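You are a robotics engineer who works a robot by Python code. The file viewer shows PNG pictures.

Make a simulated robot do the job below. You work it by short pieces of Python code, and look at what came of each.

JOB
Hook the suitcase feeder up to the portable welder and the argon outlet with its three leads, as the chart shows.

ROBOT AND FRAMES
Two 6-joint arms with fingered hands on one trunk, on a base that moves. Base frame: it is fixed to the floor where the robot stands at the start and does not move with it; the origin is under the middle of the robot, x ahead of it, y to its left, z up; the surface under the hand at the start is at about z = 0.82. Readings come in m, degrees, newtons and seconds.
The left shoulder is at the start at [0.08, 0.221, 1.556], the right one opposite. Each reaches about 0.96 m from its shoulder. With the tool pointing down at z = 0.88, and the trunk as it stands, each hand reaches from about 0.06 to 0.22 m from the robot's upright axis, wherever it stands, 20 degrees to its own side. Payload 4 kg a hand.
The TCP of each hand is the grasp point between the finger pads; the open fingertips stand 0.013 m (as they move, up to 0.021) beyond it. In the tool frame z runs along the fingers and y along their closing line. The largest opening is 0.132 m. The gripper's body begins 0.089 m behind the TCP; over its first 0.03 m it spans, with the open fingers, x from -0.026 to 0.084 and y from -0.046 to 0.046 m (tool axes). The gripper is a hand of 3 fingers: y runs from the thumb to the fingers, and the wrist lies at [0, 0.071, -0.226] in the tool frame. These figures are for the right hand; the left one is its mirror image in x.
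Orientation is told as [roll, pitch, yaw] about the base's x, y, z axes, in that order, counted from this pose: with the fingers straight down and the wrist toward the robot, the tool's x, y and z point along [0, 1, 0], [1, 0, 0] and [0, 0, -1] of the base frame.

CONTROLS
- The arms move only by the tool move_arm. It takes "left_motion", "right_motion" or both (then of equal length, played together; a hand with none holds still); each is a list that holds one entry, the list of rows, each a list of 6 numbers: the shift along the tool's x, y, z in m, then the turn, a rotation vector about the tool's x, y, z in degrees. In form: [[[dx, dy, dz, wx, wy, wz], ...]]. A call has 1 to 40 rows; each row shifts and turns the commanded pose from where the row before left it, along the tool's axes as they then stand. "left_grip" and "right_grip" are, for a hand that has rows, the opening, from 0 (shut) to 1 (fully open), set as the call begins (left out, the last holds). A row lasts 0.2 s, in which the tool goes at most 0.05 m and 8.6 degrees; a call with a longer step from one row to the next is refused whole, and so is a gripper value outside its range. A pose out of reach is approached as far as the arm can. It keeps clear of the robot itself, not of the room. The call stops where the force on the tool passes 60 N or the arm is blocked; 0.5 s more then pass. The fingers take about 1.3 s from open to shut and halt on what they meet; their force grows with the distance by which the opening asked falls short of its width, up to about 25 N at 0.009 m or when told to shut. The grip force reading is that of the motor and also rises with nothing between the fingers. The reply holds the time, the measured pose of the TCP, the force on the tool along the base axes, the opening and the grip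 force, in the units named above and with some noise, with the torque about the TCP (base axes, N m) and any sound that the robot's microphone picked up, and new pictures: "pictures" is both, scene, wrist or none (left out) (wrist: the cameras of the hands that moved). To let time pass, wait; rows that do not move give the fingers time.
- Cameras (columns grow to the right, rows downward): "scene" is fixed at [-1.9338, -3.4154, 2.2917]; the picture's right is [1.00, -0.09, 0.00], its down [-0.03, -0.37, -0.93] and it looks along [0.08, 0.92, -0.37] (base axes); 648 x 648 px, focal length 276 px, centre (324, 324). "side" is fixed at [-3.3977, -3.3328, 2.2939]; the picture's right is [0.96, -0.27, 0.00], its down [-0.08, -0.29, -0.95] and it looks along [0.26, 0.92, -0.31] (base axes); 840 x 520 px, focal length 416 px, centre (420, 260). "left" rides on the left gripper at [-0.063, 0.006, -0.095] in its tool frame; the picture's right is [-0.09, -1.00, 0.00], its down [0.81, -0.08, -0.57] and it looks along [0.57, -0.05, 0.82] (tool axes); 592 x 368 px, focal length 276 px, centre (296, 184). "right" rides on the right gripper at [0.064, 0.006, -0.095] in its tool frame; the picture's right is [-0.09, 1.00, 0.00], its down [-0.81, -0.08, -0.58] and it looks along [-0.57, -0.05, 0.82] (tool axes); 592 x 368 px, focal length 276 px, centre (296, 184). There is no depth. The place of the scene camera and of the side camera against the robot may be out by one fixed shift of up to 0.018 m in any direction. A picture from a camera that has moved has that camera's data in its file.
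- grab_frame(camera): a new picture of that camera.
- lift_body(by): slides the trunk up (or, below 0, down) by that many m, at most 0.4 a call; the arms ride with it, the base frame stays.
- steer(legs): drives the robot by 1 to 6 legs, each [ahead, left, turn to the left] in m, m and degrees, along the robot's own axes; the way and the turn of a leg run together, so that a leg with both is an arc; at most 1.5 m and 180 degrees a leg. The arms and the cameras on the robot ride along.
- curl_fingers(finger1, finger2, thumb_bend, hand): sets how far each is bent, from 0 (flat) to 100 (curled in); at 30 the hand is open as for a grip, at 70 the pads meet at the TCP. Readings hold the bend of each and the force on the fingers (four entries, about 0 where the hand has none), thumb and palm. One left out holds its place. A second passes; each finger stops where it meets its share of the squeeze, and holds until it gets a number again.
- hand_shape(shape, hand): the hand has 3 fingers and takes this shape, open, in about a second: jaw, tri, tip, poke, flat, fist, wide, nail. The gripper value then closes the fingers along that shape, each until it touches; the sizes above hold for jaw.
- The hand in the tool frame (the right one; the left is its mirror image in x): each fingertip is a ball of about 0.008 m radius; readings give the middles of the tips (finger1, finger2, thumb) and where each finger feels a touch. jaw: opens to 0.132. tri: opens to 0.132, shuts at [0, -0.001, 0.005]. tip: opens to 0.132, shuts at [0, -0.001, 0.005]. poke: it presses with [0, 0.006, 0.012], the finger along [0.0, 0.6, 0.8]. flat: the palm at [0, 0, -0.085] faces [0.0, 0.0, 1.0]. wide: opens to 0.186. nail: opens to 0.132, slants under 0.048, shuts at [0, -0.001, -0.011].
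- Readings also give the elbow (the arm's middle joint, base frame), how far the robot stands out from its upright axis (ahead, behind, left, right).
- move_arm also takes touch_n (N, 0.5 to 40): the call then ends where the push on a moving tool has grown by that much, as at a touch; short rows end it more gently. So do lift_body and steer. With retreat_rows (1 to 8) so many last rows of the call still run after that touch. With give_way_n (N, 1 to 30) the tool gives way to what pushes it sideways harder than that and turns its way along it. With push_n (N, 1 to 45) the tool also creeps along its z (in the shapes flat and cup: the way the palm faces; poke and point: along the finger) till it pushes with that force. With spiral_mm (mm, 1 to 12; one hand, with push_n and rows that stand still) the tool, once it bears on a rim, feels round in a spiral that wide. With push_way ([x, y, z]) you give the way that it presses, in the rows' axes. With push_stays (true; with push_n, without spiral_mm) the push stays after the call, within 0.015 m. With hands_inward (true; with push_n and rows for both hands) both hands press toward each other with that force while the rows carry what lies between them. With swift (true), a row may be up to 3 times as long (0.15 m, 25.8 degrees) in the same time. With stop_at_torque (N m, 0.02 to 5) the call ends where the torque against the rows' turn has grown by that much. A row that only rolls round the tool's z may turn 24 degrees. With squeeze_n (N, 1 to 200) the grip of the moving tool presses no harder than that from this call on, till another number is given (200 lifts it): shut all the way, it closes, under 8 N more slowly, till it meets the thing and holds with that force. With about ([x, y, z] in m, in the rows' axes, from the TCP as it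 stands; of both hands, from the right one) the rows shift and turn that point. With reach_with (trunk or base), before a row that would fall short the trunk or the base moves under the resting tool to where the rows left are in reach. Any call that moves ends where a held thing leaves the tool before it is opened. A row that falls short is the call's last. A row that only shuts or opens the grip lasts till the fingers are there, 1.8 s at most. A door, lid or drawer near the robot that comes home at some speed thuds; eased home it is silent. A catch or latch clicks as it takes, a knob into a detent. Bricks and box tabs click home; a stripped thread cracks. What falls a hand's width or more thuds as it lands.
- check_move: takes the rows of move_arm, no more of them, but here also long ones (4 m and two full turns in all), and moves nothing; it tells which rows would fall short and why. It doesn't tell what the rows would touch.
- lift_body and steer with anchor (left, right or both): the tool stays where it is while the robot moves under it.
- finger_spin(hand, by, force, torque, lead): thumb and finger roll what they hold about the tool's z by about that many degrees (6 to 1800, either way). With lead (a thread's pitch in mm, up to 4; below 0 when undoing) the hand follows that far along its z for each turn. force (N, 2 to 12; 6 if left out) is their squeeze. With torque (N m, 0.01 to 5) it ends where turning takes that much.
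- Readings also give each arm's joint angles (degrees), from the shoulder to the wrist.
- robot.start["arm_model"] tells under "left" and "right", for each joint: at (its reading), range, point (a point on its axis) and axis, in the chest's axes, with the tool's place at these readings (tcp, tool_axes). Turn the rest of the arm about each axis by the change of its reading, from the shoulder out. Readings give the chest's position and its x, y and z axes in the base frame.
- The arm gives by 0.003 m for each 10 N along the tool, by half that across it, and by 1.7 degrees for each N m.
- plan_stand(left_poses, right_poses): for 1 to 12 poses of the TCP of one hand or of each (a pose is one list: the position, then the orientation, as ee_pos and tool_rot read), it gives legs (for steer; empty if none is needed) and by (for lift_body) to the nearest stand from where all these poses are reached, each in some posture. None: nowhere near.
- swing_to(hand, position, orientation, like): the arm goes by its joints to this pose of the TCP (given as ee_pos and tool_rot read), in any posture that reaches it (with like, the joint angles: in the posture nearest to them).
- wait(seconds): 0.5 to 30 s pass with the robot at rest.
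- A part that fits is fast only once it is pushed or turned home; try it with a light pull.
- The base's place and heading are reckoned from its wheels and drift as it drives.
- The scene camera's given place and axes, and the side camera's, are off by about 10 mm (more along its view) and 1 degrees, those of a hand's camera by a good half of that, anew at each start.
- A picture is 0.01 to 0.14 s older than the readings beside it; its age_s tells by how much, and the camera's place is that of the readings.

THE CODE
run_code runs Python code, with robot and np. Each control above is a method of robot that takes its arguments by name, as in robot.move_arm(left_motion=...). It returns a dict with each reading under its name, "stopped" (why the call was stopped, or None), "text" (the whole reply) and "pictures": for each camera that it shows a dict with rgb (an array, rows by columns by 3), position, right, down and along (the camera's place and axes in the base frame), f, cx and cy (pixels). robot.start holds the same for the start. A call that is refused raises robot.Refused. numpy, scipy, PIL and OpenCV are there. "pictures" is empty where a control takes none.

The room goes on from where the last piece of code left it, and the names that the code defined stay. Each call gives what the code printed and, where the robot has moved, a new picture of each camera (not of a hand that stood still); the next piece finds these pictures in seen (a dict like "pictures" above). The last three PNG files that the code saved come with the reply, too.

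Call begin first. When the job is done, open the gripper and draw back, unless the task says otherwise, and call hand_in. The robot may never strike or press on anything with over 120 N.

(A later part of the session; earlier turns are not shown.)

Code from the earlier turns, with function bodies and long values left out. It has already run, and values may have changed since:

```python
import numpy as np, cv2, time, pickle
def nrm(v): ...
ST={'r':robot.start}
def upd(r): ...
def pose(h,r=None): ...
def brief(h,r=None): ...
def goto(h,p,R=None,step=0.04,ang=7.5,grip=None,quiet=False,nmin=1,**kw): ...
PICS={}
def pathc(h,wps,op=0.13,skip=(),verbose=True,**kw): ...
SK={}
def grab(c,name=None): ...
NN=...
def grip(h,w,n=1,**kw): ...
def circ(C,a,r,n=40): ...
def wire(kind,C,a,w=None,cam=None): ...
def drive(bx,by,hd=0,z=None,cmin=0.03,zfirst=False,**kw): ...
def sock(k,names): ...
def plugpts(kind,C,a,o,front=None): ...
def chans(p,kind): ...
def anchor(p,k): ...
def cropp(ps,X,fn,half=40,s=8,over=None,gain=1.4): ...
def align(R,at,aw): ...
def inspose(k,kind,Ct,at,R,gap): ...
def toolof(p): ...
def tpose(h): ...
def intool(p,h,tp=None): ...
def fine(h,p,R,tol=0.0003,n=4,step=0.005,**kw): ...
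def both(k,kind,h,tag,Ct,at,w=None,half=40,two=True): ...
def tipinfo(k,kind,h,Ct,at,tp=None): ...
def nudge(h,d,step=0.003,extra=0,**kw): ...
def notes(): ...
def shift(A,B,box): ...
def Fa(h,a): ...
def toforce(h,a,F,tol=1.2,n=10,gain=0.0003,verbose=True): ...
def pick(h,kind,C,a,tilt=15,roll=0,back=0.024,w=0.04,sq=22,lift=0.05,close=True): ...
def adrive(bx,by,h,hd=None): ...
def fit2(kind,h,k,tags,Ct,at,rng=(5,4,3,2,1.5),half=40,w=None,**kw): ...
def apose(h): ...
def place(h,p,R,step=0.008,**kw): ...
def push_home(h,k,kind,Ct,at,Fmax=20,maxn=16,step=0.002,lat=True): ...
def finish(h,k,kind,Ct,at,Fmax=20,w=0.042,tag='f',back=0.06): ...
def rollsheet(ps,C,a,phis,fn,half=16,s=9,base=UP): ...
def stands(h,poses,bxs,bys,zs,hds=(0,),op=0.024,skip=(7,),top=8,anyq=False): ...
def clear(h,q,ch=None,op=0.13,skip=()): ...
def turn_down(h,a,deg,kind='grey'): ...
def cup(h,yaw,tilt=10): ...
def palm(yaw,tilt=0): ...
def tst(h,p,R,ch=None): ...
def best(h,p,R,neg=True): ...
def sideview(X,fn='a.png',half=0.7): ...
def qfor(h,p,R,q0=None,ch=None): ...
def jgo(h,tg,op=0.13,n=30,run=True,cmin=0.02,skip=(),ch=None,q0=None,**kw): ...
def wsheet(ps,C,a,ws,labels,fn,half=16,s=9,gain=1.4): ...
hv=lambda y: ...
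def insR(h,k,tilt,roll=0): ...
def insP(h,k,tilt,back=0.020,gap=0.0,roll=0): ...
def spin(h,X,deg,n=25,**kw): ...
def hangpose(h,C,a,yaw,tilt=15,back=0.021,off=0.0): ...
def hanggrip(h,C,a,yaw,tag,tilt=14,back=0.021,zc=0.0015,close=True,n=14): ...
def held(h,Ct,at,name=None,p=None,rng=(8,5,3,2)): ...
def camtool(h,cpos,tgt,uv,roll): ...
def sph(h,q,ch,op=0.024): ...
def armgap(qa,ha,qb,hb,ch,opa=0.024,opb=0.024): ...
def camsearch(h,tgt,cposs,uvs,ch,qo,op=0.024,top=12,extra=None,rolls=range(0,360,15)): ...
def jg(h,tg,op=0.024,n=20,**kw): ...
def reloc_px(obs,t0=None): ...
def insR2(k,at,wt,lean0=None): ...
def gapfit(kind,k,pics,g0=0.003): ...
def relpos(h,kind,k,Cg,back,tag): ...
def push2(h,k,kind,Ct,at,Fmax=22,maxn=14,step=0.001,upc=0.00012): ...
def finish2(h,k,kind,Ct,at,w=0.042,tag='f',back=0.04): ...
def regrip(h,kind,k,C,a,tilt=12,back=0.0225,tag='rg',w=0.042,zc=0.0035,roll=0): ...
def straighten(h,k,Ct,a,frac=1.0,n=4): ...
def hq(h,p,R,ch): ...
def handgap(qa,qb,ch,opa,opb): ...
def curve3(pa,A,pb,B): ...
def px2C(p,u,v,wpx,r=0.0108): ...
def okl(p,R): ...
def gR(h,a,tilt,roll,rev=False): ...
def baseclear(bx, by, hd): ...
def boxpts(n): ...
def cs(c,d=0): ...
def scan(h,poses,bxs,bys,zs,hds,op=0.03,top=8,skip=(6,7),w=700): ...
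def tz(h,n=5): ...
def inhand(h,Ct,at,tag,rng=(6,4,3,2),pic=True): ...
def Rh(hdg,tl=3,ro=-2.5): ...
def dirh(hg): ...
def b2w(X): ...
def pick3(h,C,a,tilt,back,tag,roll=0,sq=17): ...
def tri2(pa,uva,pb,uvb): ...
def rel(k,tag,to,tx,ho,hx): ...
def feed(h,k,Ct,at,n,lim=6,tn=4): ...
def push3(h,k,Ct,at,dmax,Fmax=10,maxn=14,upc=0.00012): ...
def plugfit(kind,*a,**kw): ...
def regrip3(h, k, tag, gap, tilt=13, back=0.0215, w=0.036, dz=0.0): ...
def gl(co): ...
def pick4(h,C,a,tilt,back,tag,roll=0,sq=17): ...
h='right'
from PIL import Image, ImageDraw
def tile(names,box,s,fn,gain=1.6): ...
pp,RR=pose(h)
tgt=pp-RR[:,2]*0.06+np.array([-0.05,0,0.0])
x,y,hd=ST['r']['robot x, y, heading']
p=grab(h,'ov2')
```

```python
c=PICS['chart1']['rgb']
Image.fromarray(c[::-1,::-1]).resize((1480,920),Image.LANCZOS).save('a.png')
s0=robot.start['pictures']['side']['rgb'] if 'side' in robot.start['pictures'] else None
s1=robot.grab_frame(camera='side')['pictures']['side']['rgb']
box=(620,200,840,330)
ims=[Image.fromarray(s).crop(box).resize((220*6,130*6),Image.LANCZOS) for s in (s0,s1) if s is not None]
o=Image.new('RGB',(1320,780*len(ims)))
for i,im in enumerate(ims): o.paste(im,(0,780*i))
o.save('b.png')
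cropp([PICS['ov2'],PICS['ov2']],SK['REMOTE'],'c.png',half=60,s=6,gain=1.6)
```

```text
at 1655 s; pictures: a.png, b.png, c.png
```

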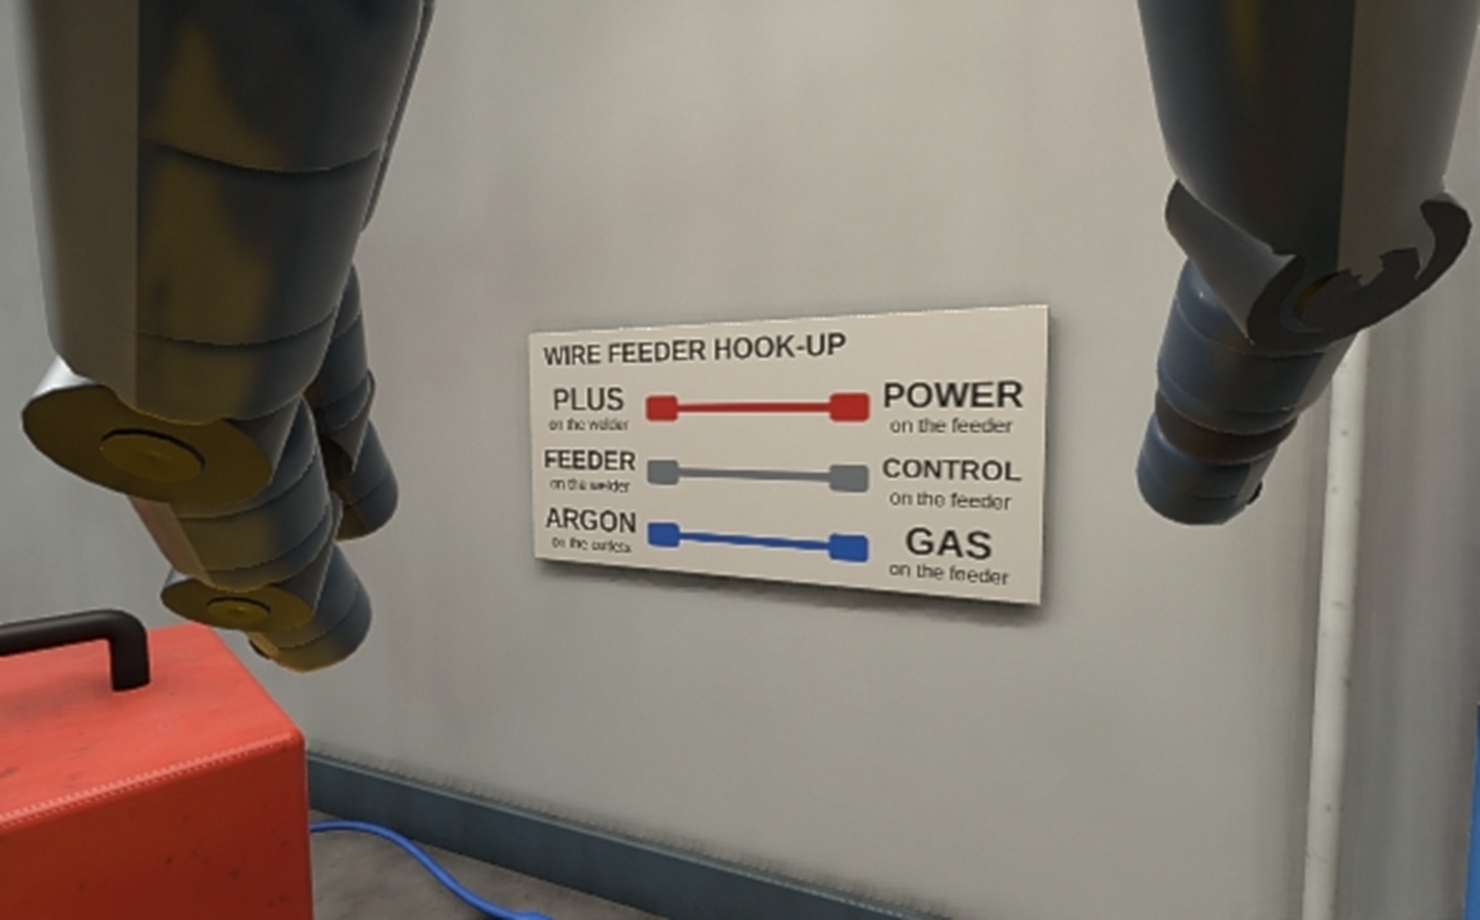

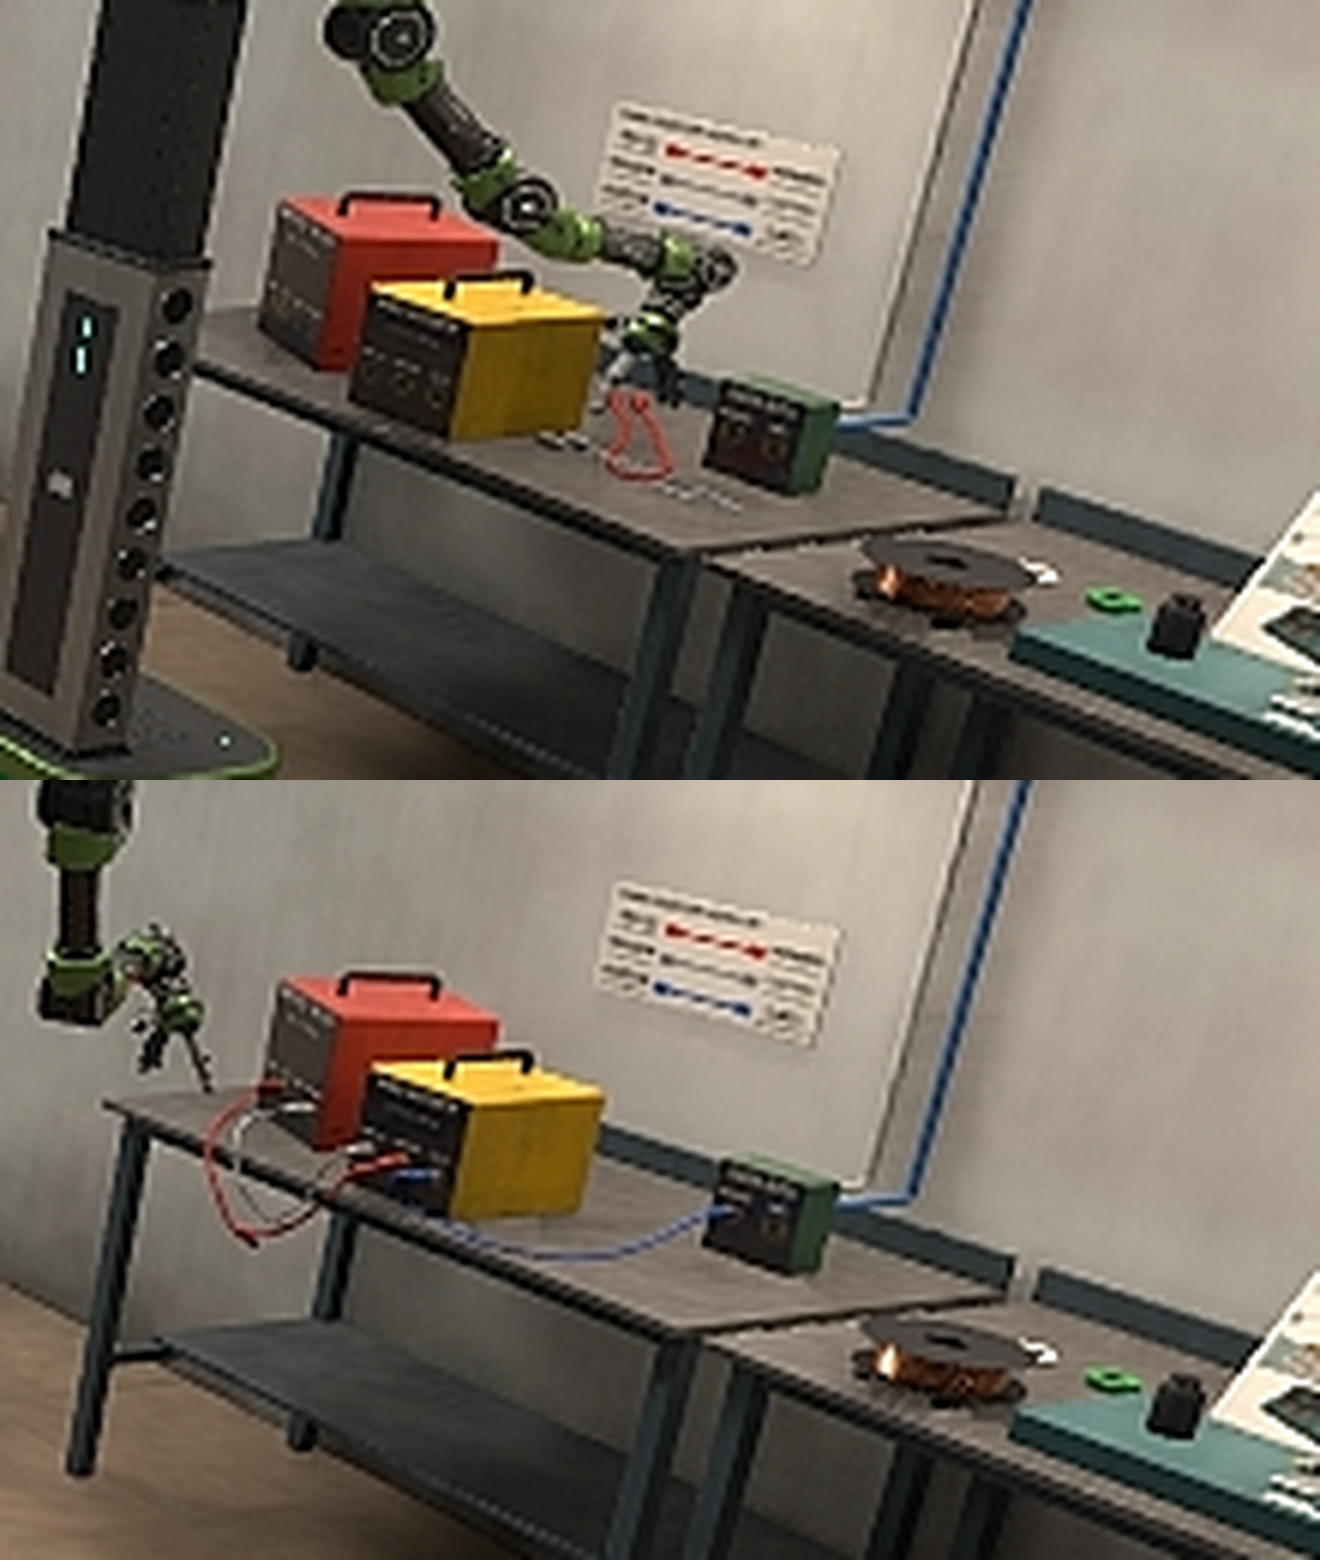

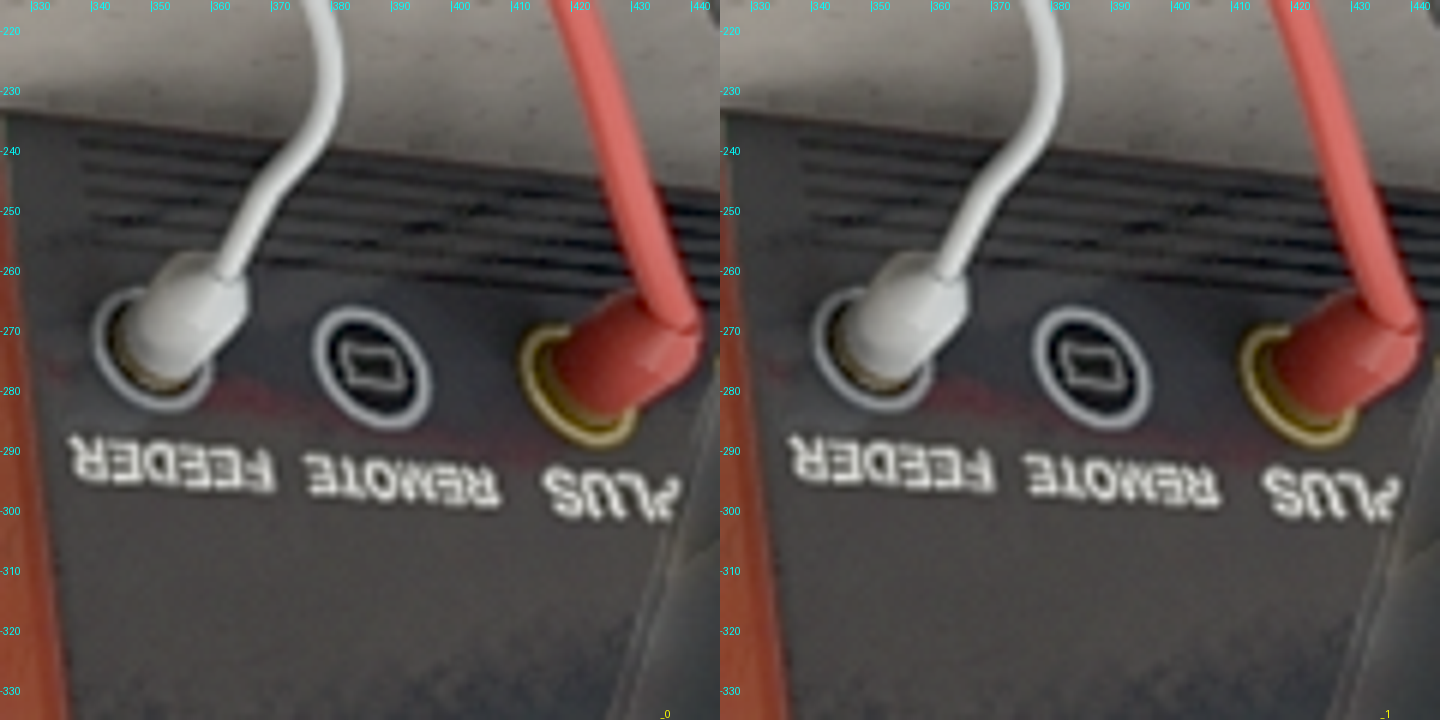

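```python
grip('left',0.132,n=5,squeeze_n=200)
r=upd(robot.wait(seconds=5));notes()
print(r['left_opening'],r['right_opening'],r['left_contact_force'],r['right_contact_force'])
p=grab('right','ov3')
a=Image.fromarray(np.clip(PICS['ov0']['rgb']*1.7,0,255).astype(np.uint8)).crop((135,265,205,335)).rotate(180).resize((700,700),Image.BICUBIC)
b=Image.fromarray(np.clip(PICS['ov1']['rgb']*1.7,0,255).astype(np.uint8)).crop((155,290,225,360)).rotate(180).resize((700,700),Image.BICUBIC)
o=Image.new('RGB',(1400,700));o.paste(a,(0,0));o.paste(b,(700,0));o.save('a.png')
try:
    gapfit('blue','ARGON',['ov0'])
except Exception as e: print(e)
```

```text
0.1314 0.1319 [0.8, 0.1, -0.5] [0.1, -0.2, 0.3]
anchor ARGON s 2209 px [2.  1.5]
blue C [ 0.654  -0.3142  0.9354] a [ 0.9999  0.0164 -0.0012] n [50] med px 0.21 sd mm [6.33 3.12 2.13] deg [1.3 1. ] {}
gap 102.0 left 62.6 up 40.0; ang left -1.4 up -0.1
at 1661 s; pictures: scene, right, left, side, a.png
```

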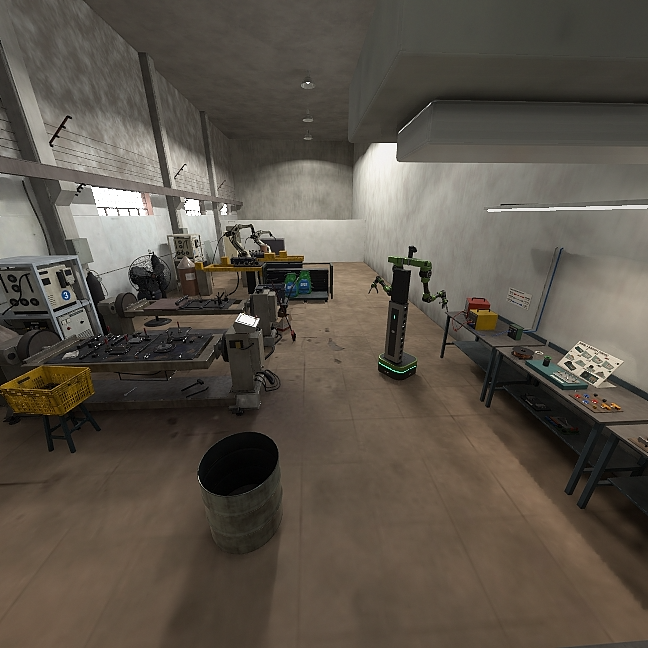

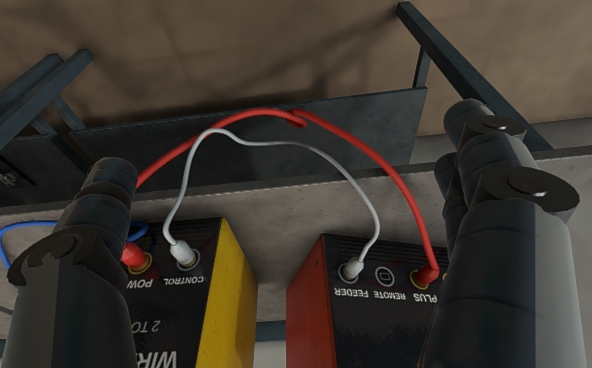

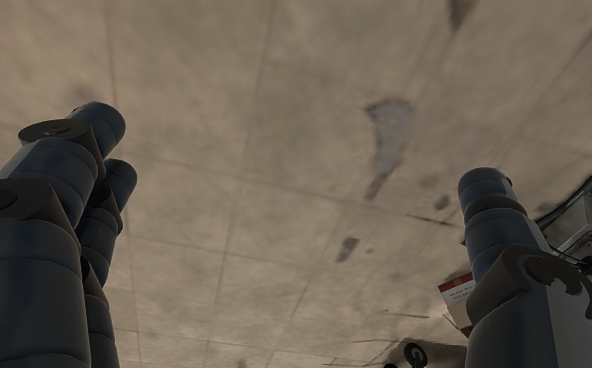

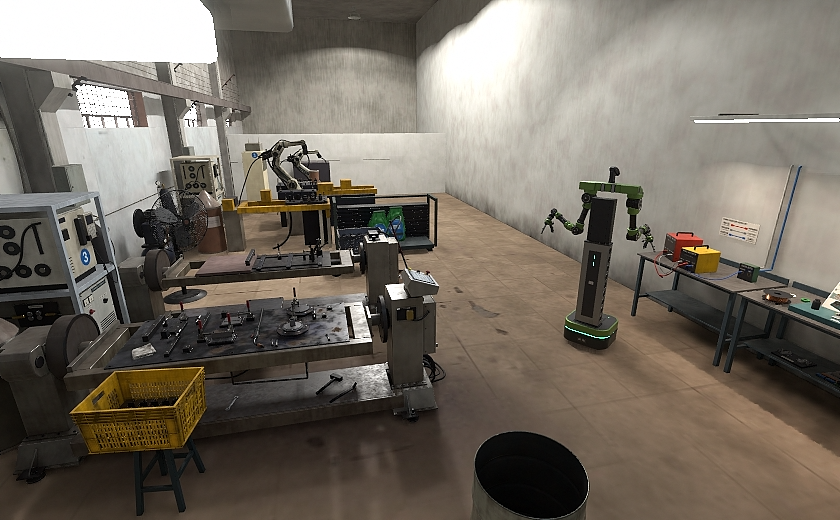

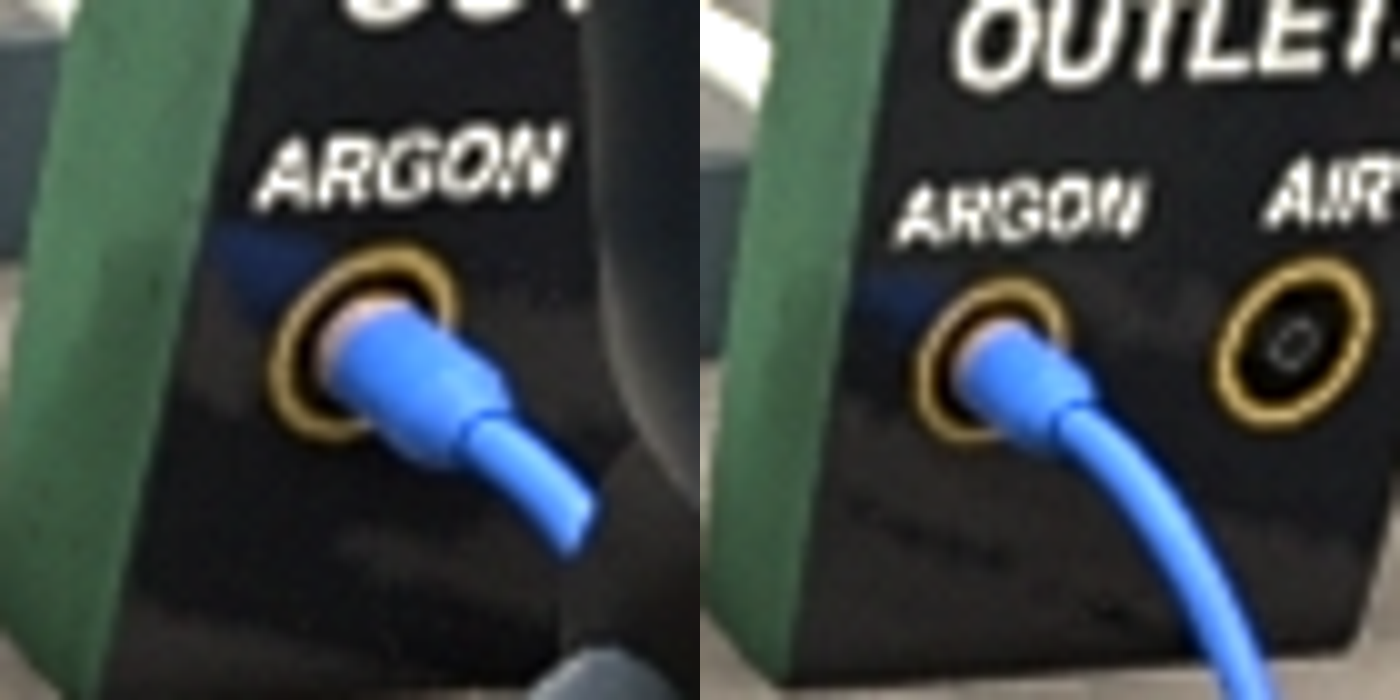

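```python
for n in ['ov0','ov1']:
    P=anchor(PICS[n],'ARGON')
    L=wire('blue',SK['ARGON']+NN['ARGON']*0.0028,-NN['ARGON'])+[circ(SK['ARGON'],NN['ARGON'],0.0155)]
    cropp([P,P],SK['ARGON']+NN['ARGON']*0.015,n+'.png',half=22,s=16,over=L,gain=1.6)
P=anchor(PICS['ov0'],'ARGON');C=np.array([0.654,-0.3142,0.9354]);d=nrm(C-P['position'])
A=np.c_[d,-NN['ARGON']];sol=np.linalg.lstsq(A,SK['ARGON']-P['position'],rcond=None)[0]
print('gap along axis mm',sol[1]*1e3,'miss mm',np.linalg.norm(A@sol-(SK['ARGON']-P['position']))*1e3)
```

```text
anchor ARGON s 2209 px [2.  1.5]
anchor ARGON s 2020 px [1.9 1.4]
anchor ARGON s 2209 px [2.  1.5]
gap along axis mm -6.16919399897408 miss mm 0.32049598436879795
at 1661 s; pictures: ov0.png, ov1.png
```

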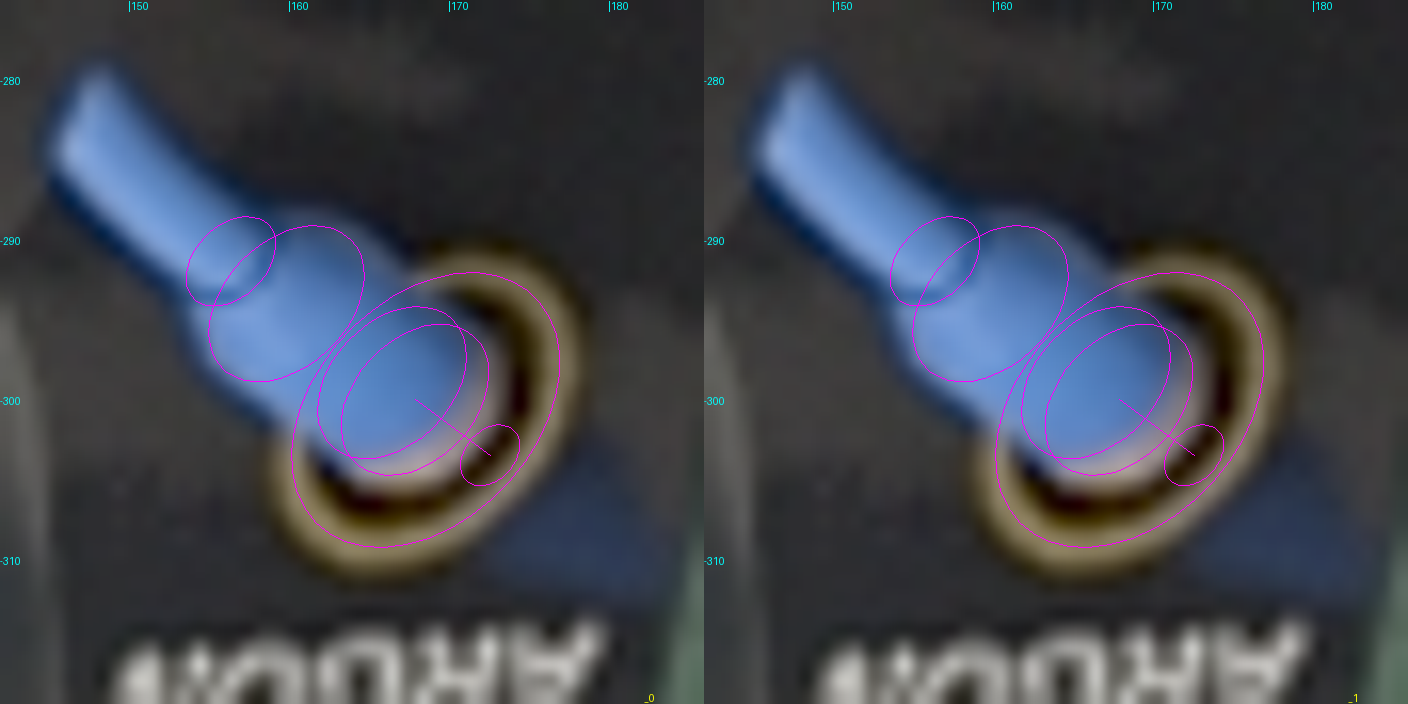

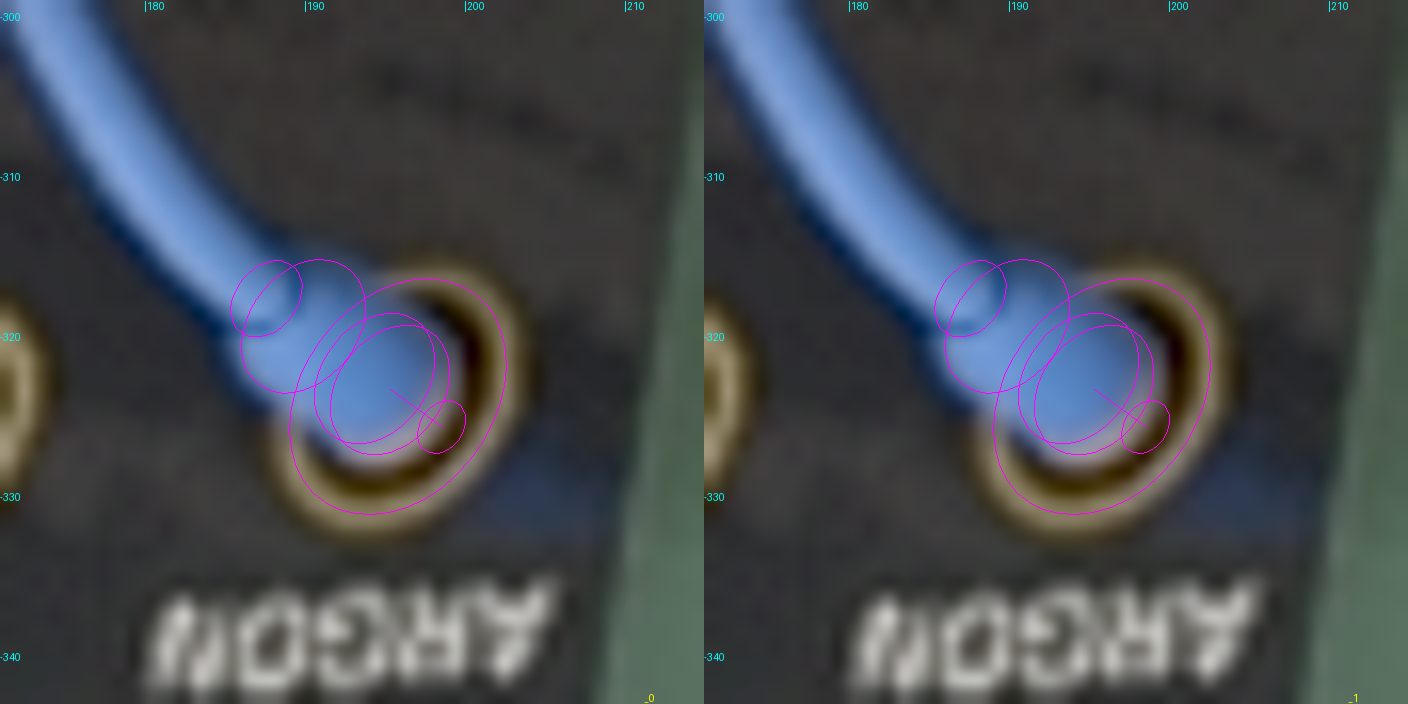

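Request:
hand_in()

```text
Handed in.
```

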